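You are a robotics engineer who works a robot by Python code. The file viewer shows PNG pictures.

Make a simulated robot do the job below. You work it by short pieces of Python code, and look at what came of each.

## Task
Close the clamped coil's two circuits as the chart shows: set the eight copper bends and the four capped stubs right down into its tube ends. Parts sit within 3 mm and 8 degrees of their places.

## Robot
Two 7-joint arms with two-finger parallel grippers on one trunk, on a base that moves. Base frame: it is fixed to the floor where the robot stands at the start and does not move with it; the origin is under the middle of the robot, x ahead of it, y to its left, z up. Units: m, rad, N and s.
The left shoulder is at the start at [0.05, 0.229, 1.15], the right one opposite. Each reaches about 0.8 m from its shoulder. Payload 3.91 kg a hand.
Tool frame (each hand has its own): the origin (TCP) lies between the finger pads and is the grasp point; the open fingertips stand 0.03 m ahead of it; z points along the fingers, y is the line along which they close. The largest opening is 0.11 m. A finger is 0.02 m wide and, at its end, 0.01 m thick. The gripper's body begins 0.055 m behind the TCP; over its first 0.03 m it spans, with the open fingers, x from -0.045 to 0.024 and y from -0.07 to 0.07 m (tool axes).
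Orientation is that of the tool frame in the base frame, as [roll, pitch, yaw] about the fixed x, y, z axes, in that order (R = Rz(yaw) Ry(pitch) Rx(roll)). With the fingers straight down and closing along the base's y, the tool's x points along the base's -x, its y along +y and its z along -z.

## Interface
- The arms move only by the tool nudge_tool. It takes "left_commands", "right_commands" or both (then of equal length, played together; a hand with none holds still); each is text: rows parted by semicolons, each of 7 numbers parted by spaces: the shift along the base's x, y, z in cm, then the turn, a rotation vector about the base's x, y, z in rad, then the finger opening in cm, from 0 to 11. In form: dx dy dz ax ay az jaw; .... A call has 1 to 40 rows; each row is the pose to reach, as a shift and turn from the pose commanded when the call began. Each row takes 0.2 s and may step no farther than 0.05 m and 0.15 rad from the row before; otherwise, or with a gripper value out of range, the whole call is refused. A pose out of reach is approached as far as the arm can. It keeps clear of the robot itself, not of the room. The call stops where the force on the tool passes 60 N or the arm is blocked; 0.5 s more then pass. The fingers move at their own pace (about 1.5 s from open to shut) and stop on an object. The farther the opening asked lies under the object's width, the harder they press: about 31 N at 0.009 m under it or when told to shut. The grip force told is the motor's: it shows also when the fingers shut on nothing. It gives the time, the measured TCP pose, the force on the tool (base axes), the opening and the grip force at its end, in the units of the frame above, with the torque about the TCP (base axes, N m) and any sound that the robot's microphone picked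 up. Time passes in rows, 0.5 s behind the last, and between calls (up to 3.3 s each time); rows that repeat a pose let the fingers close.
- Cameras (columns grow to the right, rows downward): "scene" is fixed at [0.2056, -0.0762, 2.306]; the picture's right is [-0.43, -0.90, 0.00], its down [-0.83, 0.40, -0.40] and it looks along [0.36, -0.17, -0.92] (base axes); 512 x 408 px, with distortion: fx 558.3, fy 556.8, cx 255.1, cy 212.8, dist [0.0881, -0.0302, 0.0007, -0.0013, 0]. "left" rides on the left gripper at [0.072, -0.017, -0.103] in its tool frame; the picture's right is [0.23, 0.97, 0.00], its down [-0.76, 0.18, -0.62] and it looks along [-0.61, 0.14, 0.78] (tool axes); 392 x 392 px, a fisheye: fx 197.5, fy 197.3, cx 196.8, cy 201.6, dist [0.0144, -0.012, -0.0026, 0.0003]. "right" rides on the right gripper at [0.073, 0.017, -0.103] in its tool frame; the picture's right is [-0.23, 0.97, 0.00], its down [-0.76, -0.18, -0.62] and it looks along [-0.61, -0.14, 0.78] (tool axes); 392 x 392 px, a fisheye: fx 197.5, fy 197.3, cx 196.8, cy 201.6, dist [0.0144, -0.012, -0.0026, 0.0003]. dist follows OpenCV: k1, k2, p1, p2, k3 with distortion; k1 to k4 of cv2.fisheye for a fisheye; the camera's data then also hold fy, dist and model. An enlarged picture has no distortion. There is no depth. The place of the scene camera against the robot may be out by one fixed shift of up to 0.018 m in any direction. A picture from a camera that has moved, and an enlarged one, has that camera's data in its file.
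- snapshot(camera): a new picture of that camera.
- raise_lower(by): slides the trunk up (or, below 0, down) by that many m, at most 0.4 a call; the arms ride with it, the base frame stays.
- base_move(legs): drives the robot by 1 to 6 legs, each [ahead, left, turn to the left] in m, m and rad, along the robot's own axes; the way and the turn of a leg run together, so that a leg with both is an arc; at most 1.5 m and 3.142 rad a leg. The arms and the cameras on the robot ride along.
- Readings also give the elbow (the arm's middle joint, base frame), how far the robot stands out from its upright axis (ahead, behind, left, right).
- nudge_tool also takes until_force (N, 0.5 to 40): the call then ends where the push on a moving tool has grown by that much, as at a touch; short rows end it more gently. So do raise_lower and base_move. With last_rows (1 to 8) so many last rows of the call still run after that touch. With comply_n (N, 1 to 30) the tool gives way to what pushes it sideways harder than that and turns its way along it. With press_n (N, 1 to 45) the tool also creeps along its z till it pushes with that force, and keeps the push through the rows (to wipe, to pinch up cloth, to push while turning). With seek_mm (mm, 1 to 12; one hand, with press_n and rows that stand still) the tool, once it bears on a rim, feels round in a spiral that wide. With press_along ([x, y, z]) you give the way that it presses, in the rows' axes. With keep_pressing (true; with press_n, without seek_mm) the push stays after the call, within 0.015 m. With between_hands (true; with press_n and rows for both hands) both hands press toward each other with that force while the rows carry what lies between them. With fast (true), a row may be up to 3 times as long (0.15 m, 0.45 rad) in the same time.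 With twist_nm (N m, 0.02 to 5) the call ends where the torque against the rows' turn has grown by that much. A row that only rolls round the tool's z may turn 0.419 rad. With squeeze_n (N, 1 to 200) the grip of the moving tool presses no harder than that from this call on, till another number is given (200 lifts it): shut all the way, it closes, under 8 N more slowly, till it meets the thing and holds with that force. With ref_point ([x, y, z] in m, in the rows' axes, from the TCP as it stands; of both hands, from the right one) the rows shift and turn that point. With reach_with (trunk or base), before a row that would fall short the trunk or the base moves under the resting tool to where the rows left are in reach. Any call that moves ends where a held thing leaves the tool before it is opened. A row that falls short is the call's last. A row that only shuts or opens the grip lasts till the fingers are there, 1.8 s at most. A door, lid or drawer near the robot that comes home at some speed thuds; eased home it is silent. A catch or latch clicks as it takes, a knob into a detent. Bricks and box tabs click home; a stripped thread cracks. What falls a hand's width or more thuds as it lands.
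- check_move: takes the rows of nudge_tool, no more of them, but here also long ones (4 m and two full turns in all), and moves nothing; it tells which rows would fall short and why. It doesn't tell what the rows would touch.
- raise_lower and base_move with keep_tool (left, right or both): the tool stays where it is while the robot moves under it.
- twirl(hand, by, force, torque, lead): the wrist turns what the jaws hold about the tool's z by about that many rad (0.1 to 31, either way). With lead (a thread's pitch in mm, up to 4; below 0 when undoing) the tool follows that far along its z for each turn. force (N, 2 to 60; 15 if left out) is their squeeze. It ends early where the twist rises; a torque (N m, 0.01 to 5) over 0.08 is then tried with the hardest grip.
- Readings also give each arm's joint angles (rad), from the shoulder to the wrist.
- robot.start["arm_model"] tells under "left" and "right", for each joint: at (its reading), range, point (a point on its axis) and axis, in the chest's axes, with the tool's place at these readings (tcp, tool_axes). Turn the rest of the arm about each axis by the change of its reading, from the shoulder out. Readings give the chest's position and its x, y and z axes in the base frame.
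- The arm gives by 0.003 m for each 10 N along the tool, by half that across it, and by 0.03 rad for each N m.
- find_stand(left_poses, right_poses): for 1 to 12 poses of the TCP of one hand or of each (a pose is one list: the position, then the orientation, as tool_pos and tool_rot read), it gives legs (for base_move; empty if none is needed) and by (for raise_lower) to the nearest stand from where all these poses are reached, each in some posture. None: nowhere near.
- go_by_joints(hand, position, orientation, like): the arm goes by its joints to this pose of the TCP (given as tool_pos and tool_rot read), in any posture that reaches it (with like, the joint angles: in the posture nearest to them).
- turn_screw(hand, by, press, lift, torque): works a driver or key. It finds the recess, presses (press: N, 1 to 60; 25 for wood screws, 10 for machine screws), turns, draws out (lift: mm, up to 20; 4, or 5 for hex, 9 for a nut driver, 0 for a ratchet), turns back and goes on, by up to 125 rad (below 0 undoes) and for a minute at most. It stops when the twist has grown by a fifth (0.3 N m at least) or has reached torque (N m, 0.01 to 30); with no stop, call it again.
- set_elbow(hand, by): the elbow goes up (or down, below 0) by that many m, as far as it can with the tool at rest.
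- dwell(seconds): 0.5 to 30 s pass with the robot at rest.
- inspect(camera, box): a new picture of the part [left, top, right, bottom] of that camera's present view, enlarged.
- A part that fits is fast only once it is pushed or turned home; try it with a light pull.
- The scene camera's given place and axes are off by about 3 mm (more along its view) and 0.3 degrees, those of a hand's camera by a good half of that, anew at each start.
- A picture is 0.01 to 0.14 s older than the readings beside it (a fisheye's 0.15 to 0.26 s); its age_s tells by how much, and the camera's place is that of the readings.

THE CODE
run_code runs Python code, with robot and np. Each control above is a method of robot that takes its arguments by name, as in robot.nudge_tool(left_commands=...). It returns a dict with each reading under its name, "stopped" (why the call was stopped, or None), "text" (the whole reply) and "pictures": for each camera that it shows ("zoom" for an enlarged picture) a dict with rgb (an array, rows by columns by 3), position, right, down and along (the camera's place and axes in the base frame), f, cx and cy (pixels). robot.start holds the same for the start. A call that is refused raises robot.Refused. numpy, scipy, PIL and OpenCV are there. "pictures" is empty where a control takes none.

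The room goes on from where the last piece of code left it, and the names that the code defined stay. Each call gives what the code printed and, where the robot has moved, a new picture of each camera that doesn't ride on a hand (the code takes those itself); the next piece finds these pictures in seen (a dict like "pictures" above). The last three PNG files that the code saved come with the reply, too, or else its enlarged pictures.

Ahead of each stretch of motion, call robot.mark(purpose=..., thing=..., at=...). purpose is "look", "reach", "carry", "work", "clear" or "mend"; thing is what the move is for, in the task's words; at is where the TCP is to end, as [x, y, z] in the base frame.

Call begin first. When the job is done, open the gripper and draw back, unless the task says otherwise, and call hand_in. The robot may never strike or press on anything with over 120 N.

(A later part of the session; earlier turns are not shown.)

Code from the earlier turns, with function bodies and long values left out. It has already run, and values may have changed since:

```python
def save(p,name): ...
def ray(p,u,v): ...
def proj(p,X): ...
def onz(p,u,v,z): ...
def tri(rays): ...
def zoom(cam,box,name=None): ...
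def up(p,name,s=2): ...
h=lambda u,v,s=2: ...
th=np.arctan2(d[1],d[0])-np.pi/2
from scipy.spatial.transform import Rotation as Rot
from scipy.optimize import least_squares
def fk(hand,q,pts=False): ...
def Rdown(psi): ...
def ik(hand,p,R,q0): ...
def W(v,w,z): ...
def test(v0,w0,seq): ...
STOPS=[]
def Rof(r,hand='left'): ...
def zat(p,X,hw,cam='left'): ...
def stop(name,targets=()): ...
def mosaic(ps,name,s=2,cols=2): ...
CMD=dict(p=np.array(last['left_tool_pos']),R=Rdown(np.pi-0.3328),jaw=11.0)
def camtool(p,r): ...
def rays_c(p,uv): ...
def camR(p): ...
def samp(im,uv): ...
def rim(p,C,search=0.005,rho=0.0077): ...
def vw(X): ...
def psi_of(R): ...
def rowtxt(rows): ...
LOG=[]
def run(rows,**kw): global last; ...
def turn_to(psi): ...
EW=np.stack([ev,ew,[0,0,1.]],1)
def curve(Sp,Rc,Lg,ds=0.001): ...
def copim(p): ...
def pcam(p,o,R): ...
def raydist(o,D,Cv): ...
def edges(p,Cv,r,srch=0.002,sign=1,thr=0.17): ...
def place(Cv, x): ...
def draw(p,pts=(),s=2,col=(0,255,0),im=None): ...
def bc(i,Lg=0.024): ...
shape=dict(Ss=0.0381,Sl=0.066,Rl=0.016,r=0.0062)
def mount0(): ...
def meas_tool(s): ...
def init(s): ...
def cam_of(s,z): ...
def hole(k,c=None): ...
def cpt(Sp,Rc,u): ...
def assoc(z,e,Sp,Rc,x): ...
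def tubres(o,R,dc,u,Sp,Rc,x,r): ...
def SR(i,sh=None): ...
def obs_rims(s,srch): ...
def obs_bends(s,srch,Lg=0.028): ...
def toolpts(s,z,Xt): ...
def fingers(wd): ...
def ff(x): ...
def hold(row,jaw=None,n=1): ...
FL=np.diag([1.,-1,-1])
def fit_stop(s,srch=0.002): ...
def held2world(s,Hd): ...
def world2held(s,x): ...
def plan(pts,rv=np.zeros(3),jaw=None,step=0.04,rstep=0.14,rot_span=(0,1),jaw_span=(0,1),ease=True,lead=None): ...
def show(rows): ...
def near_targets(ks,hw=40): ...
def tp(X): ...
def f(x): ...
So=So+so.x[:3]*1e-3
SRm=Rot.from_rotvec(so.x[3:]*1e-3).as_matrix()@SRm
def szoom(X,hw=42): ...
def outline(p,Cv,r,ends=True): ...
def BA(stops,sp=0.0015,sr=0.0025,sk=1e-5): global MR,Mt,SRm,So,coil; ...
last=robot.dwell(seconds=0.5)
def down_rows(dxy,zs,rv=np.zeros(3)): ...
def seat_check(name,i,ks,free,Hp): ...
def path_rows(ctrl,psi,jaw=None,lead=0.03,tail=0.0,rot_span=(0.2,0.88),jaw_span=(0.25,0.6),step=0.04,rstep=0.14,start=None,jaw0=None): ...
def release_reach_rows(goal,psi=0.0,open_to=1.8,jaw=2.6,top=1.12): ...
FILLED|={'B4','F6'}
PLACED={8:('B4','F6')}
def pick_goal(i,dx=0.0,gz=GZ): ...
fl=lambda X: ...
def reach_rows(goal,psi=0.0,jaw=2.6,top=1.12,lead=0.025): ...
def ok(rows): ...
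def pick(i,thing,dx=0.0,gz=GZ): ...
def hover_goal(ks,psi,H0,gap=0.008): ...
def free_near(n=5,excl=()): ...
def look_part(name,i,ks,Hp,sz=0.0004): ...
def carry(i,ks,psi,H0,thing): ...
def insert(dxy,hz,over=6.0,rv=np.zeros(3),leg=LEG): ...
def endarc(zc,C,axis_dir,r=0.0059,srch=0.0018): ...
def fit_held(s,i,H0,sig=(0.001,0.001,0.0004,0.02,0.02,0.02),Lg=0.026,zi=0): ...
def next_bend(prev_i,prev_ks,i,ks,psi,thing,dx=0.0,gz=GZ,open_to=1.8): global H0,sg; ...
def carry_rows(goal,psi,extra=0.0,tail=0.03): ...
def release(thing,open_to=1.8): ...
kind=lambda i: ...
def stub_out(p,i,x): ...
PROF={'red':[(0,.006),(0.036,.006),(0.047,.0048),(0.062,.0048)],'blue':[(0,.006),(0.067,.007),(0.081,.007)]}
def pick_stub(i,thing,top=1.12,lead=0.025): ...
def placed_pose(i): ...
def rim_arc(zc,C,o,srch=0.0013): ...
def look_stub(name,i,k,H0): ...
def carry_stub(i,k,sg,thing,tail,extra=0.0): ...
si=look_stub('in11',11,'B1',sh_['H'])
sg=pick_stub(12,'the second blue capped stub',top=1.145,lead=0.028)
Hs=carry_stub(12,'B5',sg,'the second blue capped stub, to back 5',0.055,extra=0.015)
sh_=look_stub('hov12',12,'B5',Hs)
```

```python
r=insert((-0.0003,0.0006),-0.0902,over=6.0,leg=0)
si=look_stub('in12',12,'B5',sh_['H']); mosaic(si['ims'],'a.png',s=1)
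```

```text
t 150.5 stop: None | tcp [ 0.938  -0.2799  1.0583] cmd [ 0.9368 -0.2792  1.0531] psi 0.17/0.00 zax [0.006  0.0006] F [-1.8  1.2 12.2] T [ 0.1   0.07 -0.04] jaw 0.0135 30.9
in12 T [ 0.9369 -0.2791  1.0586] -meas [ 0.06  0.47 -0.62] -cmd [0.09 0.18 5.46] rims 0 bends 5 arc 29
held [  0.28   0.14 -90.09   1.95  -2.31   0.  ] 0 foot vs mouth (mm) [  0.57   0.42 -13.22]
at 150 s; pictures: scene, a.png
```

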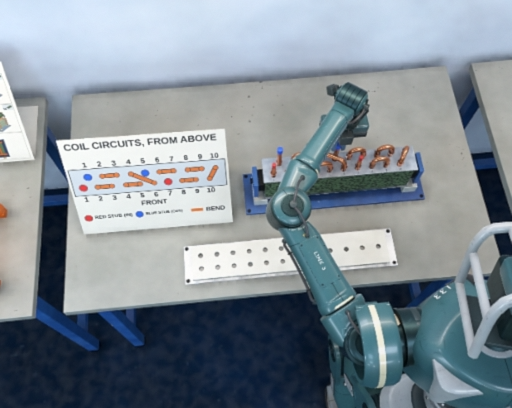

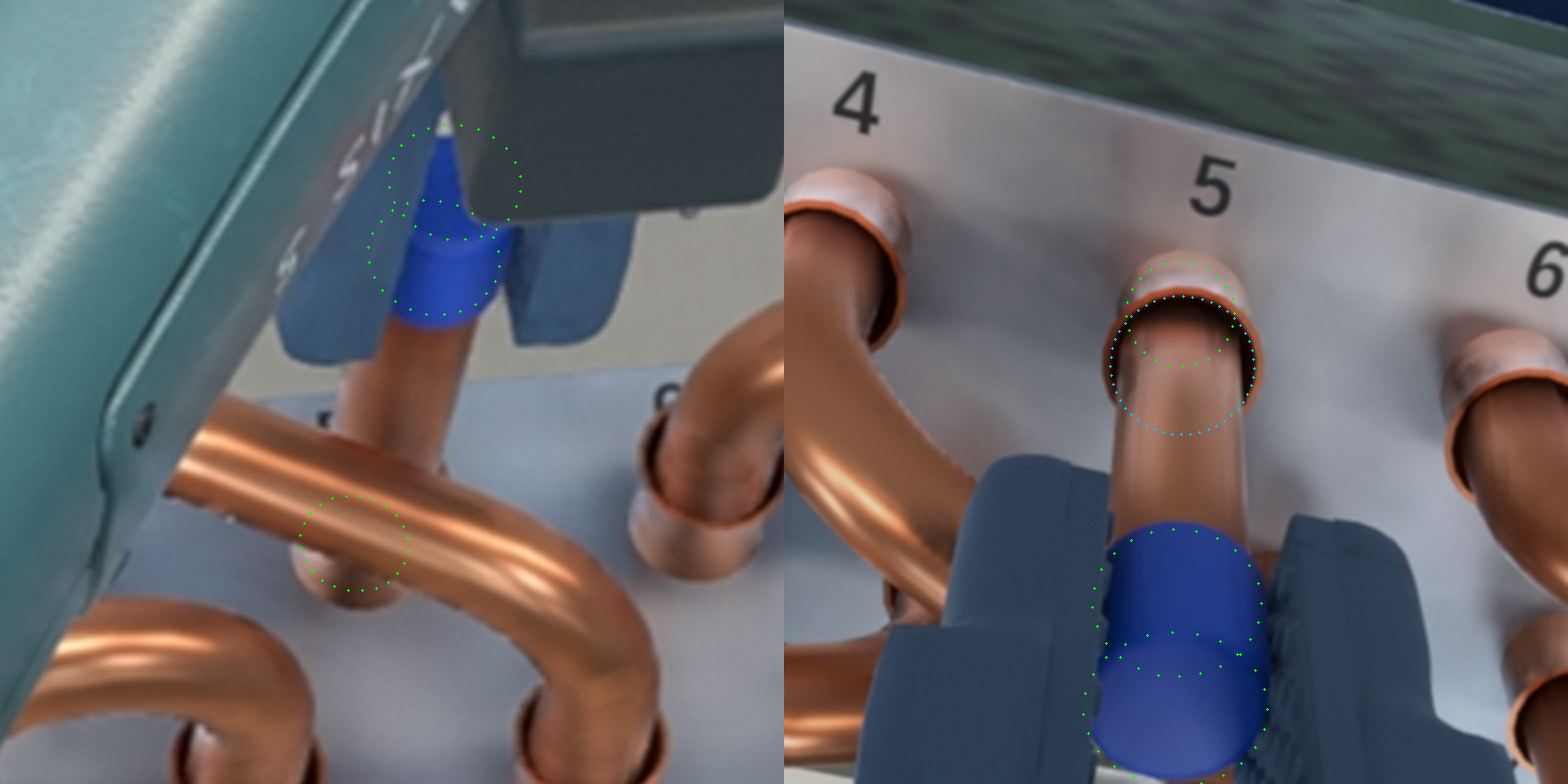

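```python
FILLED.add('B5'); release('the seated blue stub',2.2)
g=W(0.66,-0.2,1.07); a=vw(CMD['p'])
rows=path_rows([W(a[0],a[1],1.15),W(0.76,-0.23,1.12),g],0.0,jaw=11,lead=0.028,tail=0.0,jaw_span=(0.2,0.8)); ok(rows)
robot.mark(purpose='clear',thing='the finished coil',at=fl(g)); r=run(rows); print(r['text'])
zA=zoom('scene',[250,115,430,215]); up(zA,'fin.png',3)
ZF=[szoom(hole(k)+[0,0,0.025]) for k in ('B2','B5','B8')]
SP={9:'F1',10:'F7',11:'B1',12:'B5'}; ims=[]
for z in ZF:
    pts=[outline(z,place(curve(*SR(j),0.0295,0.003),placed_pose(j)),0.006) for j in PLACED]+[stub_out(z,j,np.r_[vw(hole(k))-[0,0,0.0145],0,0,0]) for j,k in SP.items()]
    ims.append(draw(z,np.concatenate(pts))[120:680])
mosaic(ims,'a.png',s=1,cols=1)
for j in PLACED:
    x0=placed_pose(j); x=x0.copy()
    for sr in (0.002,0.001):
        ob=[]
        for z in ZF:
            e=edges(z,place(curve(*SR(j),0.024,0.001),x),shape['r'],sr)
            if len(e)>10: ob.append(assoc(z,e,*SR(j),x))
        def pose(d):
            R=Rot.from_rotvec(x0[3:])*Rot.from_rotvec([0,d[1]*0.01,0]); return np.r_[x0[:3]+[0,d[2]*1e-3,d[0]*1e-3],R.as_rotvec()]
        so=least_squares(lambda d:np.r_[d[2]*0.3,np.concatenate([tubres(So,SRm,dc,u,*SR(j),pose(d),shape['r']) for dc,u in ob])*1e3],[0,0,0],loss='cauchy',f_scale=0.3); x=pose(so.x)
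    print(PLACED[j],'height err %.1f mm, tilt %.1f deg, side %.1f mm'%(so.x[0],np.degrees(so.x[1]*0.01),so.x[2]),len(so.fun))
print([ (round(r_['clock'],1),[l for l in r_['text'].split('\n') if 'sound' in l or 'heard' in l or 'thud' in l or 'click' in l]) for _,_,r_ in LOG if any(w in r_['text'] for w in ('sound','heard','thud','click'))])
```

```text
t 151.2 stop: None | tcp [ 0.9377 -0.2788  1.0559] cmd [ 0.9363 -0.2789  1.0573] psi 0.17/0.00 zax [-0.002   0.0036] F [-0.2  0.  -0.5] T [ 0.01 -0.01  0.02] jaw 0.0218 0.1
t 154.0 stop: None | tcp [ 0.6598 -0.1989  1.0691] cmd [ 0.66 -0.2   1.07] psi -0.06/0.00 zax [0.008  0.0026] F [ 0.2 -0.2 -0.4] T [-0.   -0.02  0.01] jaw 0.1103 0.1
clock: 154.0
left_tool_pos: [0.5508, -0.4141, 1.0691]
left_tool_rot: [-3.139, -0.008, -0.353]
left_ft_force: [0.1, -0.2, -0.4]
left_torque: [-0.01, -0.02, 0.01]
left_gripper_width: 0.1103
left_gripper_force: 0.1
left_joint angles: [2.023, 1.255, -1.607, 2.365, -1.196, 1.742, 1.121]
left_elbow: [0.5031, -0.1214, 1.2011]
right_tool_pos: [0.3041, -1.0281, 1.2232]
right_tool_rot: [3.14, 0.0, 2.809]
right_ft_force: [0.6, -0.1, -0.2]
right_torque: [0.01, -0.02, -0.01]
right_gripper_width: 0.11
right_gripper_force: 0.1
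right_joint angles: [0.461, 2.173, 0.056, 1.934, 2.307, -1.847, 0.342]
right_elbow: [0.023, -1.0163, 1.319]
left joints allow a turn about the tool's z of: [4.189, -1.92]
trunk travel left (down, up): [-0.371, 0.132]
robot x, y, heading: [0.1856, -0.5604, -0.332]
stands out: [0.395, 0.295, 0.577, 0.555]
chest position: [0.1876, -0.5618, 1.1519]
chest axes: [[0.9449, -0.3273, 0.0001], [0.3273, 0.9449, -0.0001], [-0.0001, 0.0001, 1.0]]
('B4', 'F6') height err -0.5 mm, tilt 0.1 deg, side 0.3 mm 284
('B10', 'F10') height err 2.8 mm, tilt 13.8 deg, side -0.2 mm 78
('B8', 'B9') height err -0.8 mm, tilt 2.1 deg, side 0.2 mm 105
('F8', 'F9') height err -1.2 mm, tilt -3.7 deg, side -1.5 mm 128
('B6', 'B7') height err -1.2 mm, tilt 1.3 deg, side 0.3 mm 214
('F4', 'F5') height err -0.4 mm, tilt -1.0 deg, side -0.1 mm 187
('B2', 'B3') height err -1.2 mm, tilt -0.4 deg, side -0.5 mm 210
('F2', 'F3') height err -1.5 mm, tilt 1.3 deg, side 0.2 mm 143
[]
at 154 s; pictures: scene, fin.png, a.png
```

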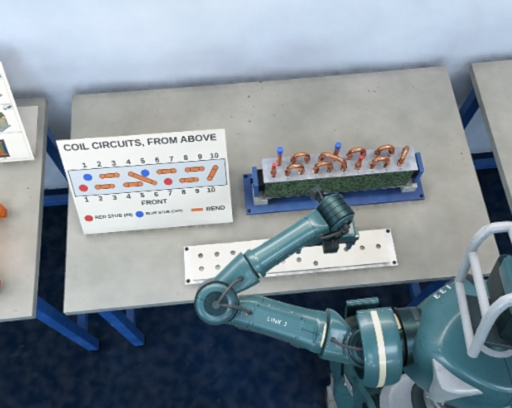

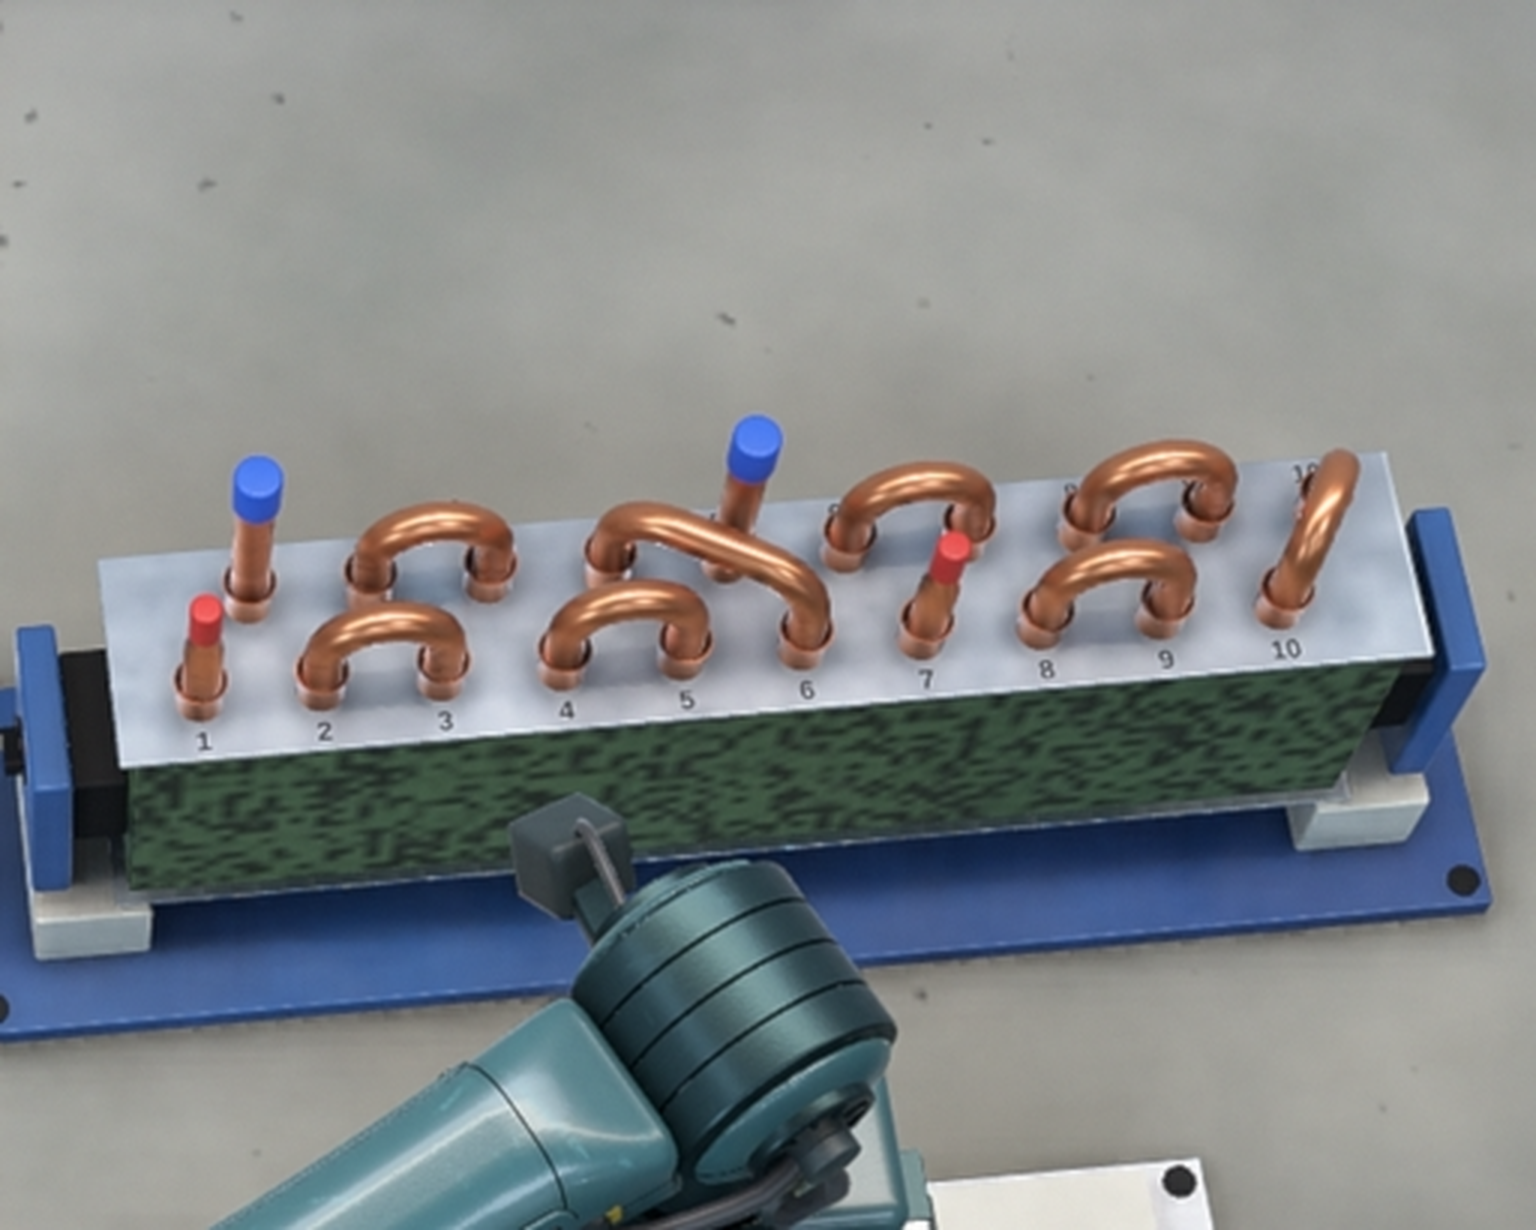

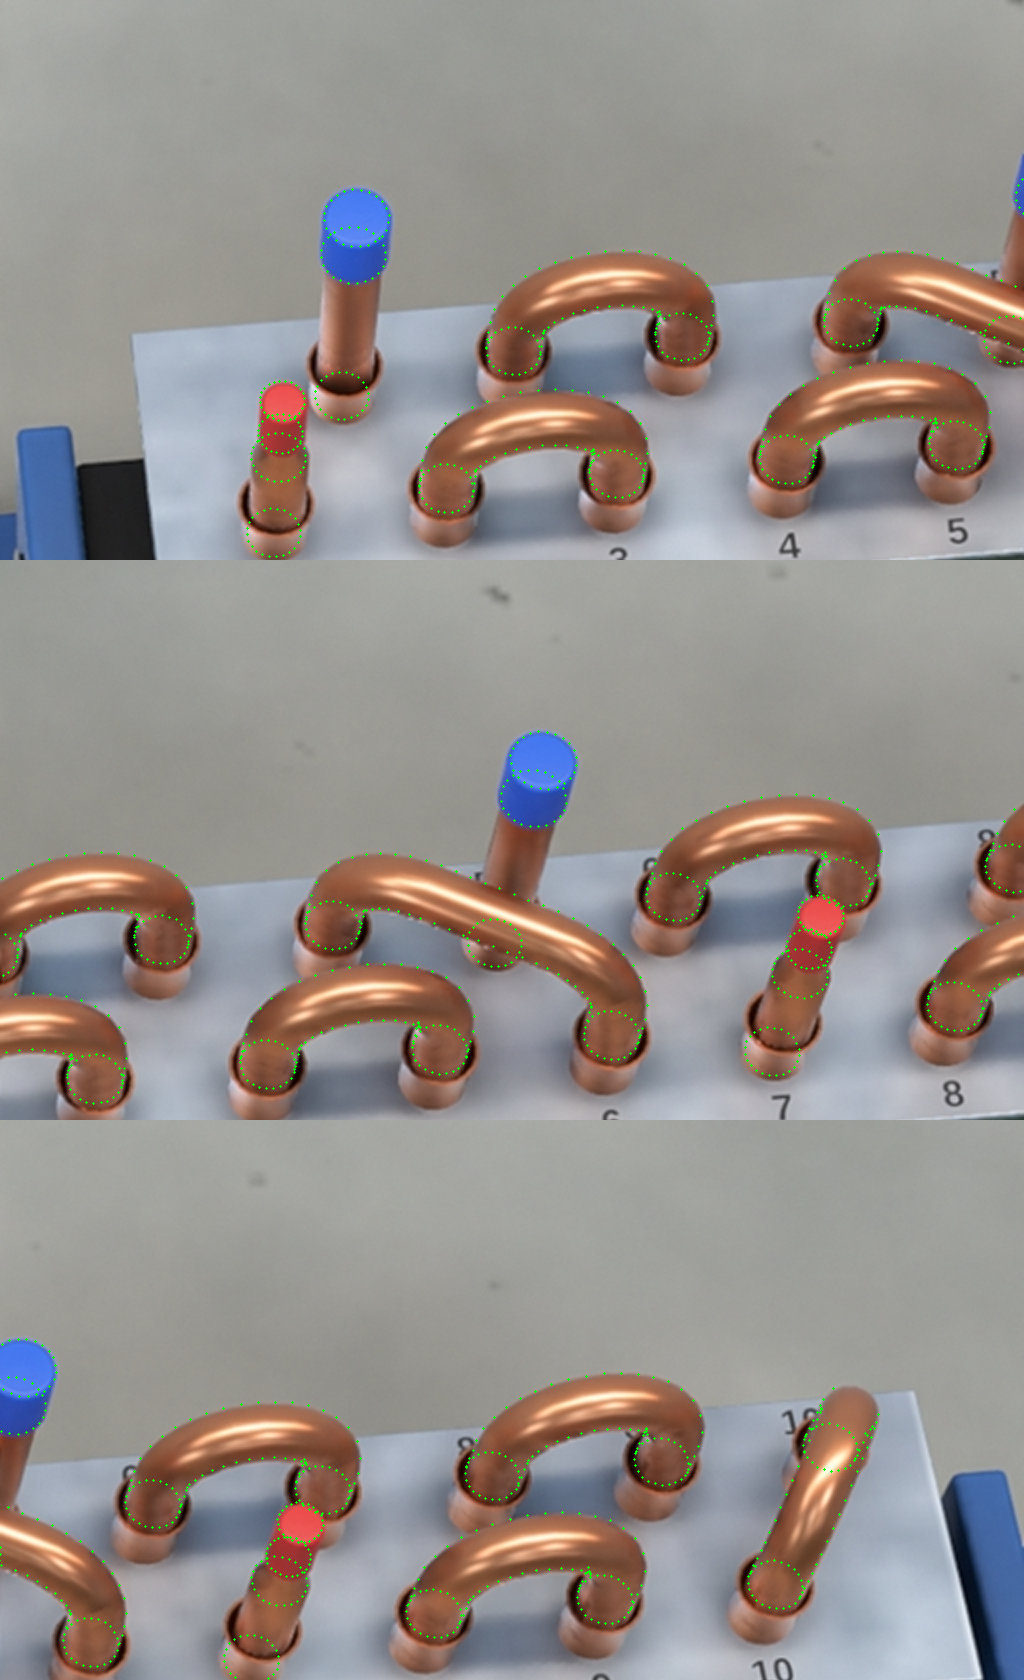

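```python
j=7; x0=placed_pose(j); x=x0.copy(); views=[szoom(EW@x0[:3])]
for s in STOPS:
    if s['name'] in ('hov10','in10','hov6','in6'):
        for z in s['z']: copim(z); views.append(cam_of(s,z))
for sr in (0.002,0.001):
    ob=[]
    for z in views:
        e=edges(z,place(curve(*SR(j),0.024,0.001),x),shape['r'],sr)
        if len(e)>25: ob.append((z,)+assoc(z,e,*SR(j),x))
    pose=lambda d:np.r_[x0[:3]+d[:3]*1e-3,(Rot.from_rotvec(x0[3:])*Rot.from_rotvec(np.radians(d[3:]))).as_rotvec()]
    so=least_squares(lambda d:np.concatenate([tubres(z['position'],camR(z),dc,u,*SR(j),pose(d),shape['r']) for z,dc,u in ob])*1e3,np.zeros(6),loss='cauchy',f_scale=0.3); x=pose(so.x)
print('offset mm',so.x[:3].round(2),'turn deg',so.x[3:].round(2),'views',len(ob))
mosaic([draw(z,outline(z,place(curve(*SR(j),0.0295,0.003),x0),0.006))[:784,:784] for z,_,_ in ob[:6]],'a.png',s=0.65,cols=3)
```

```text
offset mm [-0.78  0.08 -1.44] turn deg [-1.51 -1.21 -0.44] views 5
at 154 s; pictures: a.png
```

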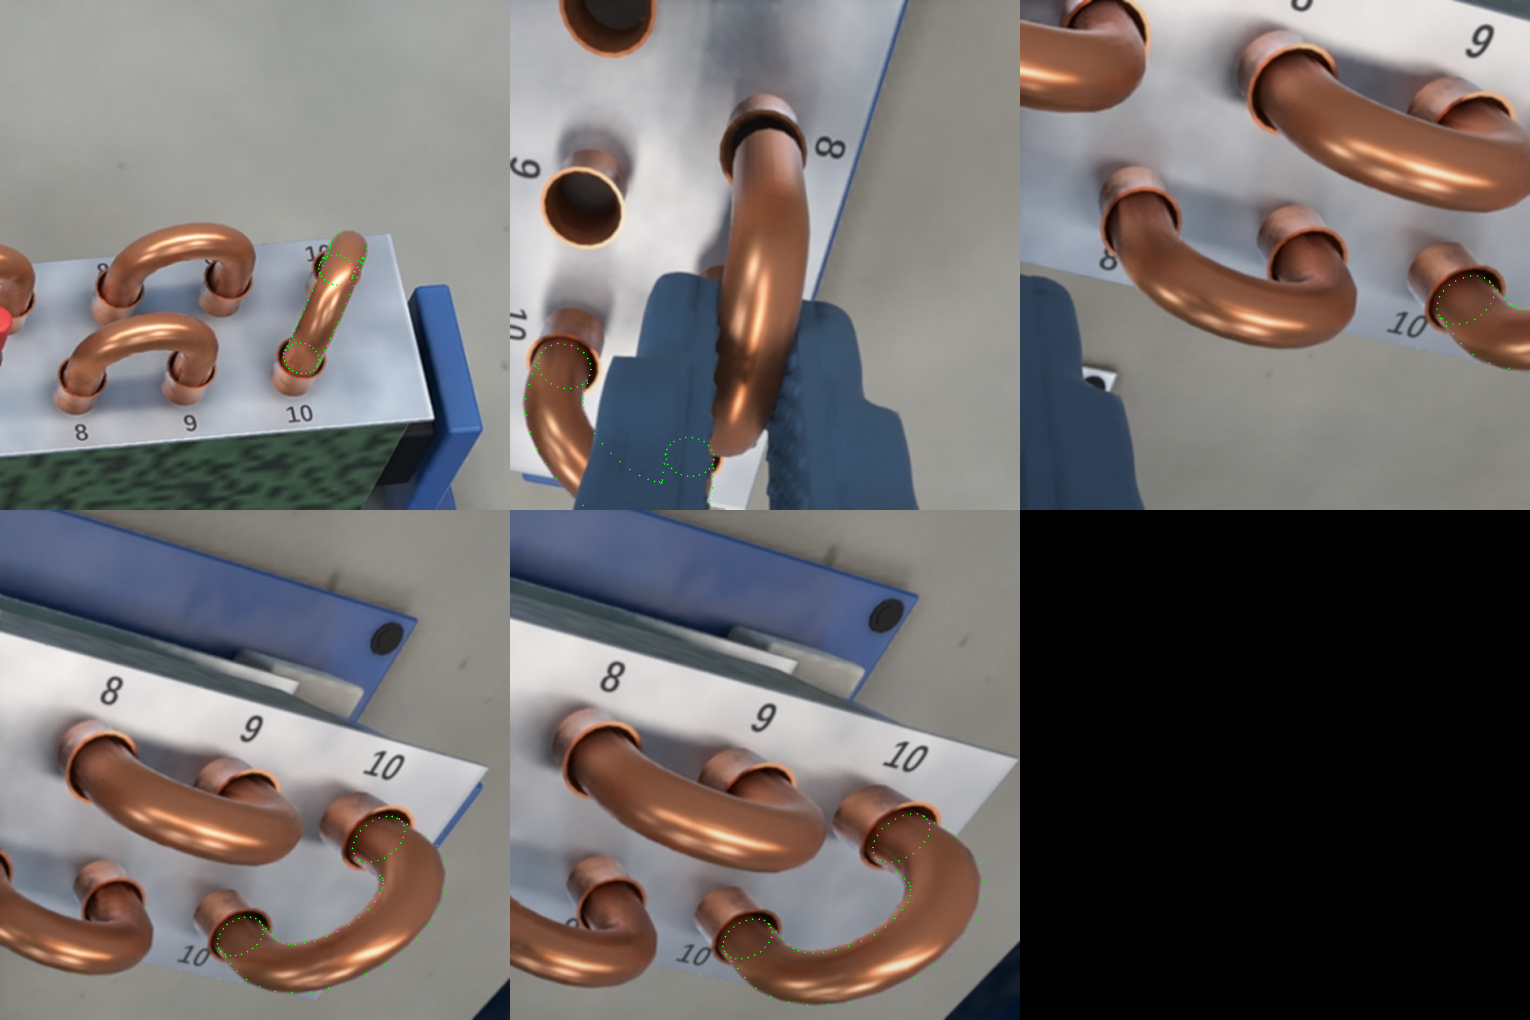

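Request:
hand_in()

```text
Handed in.
```

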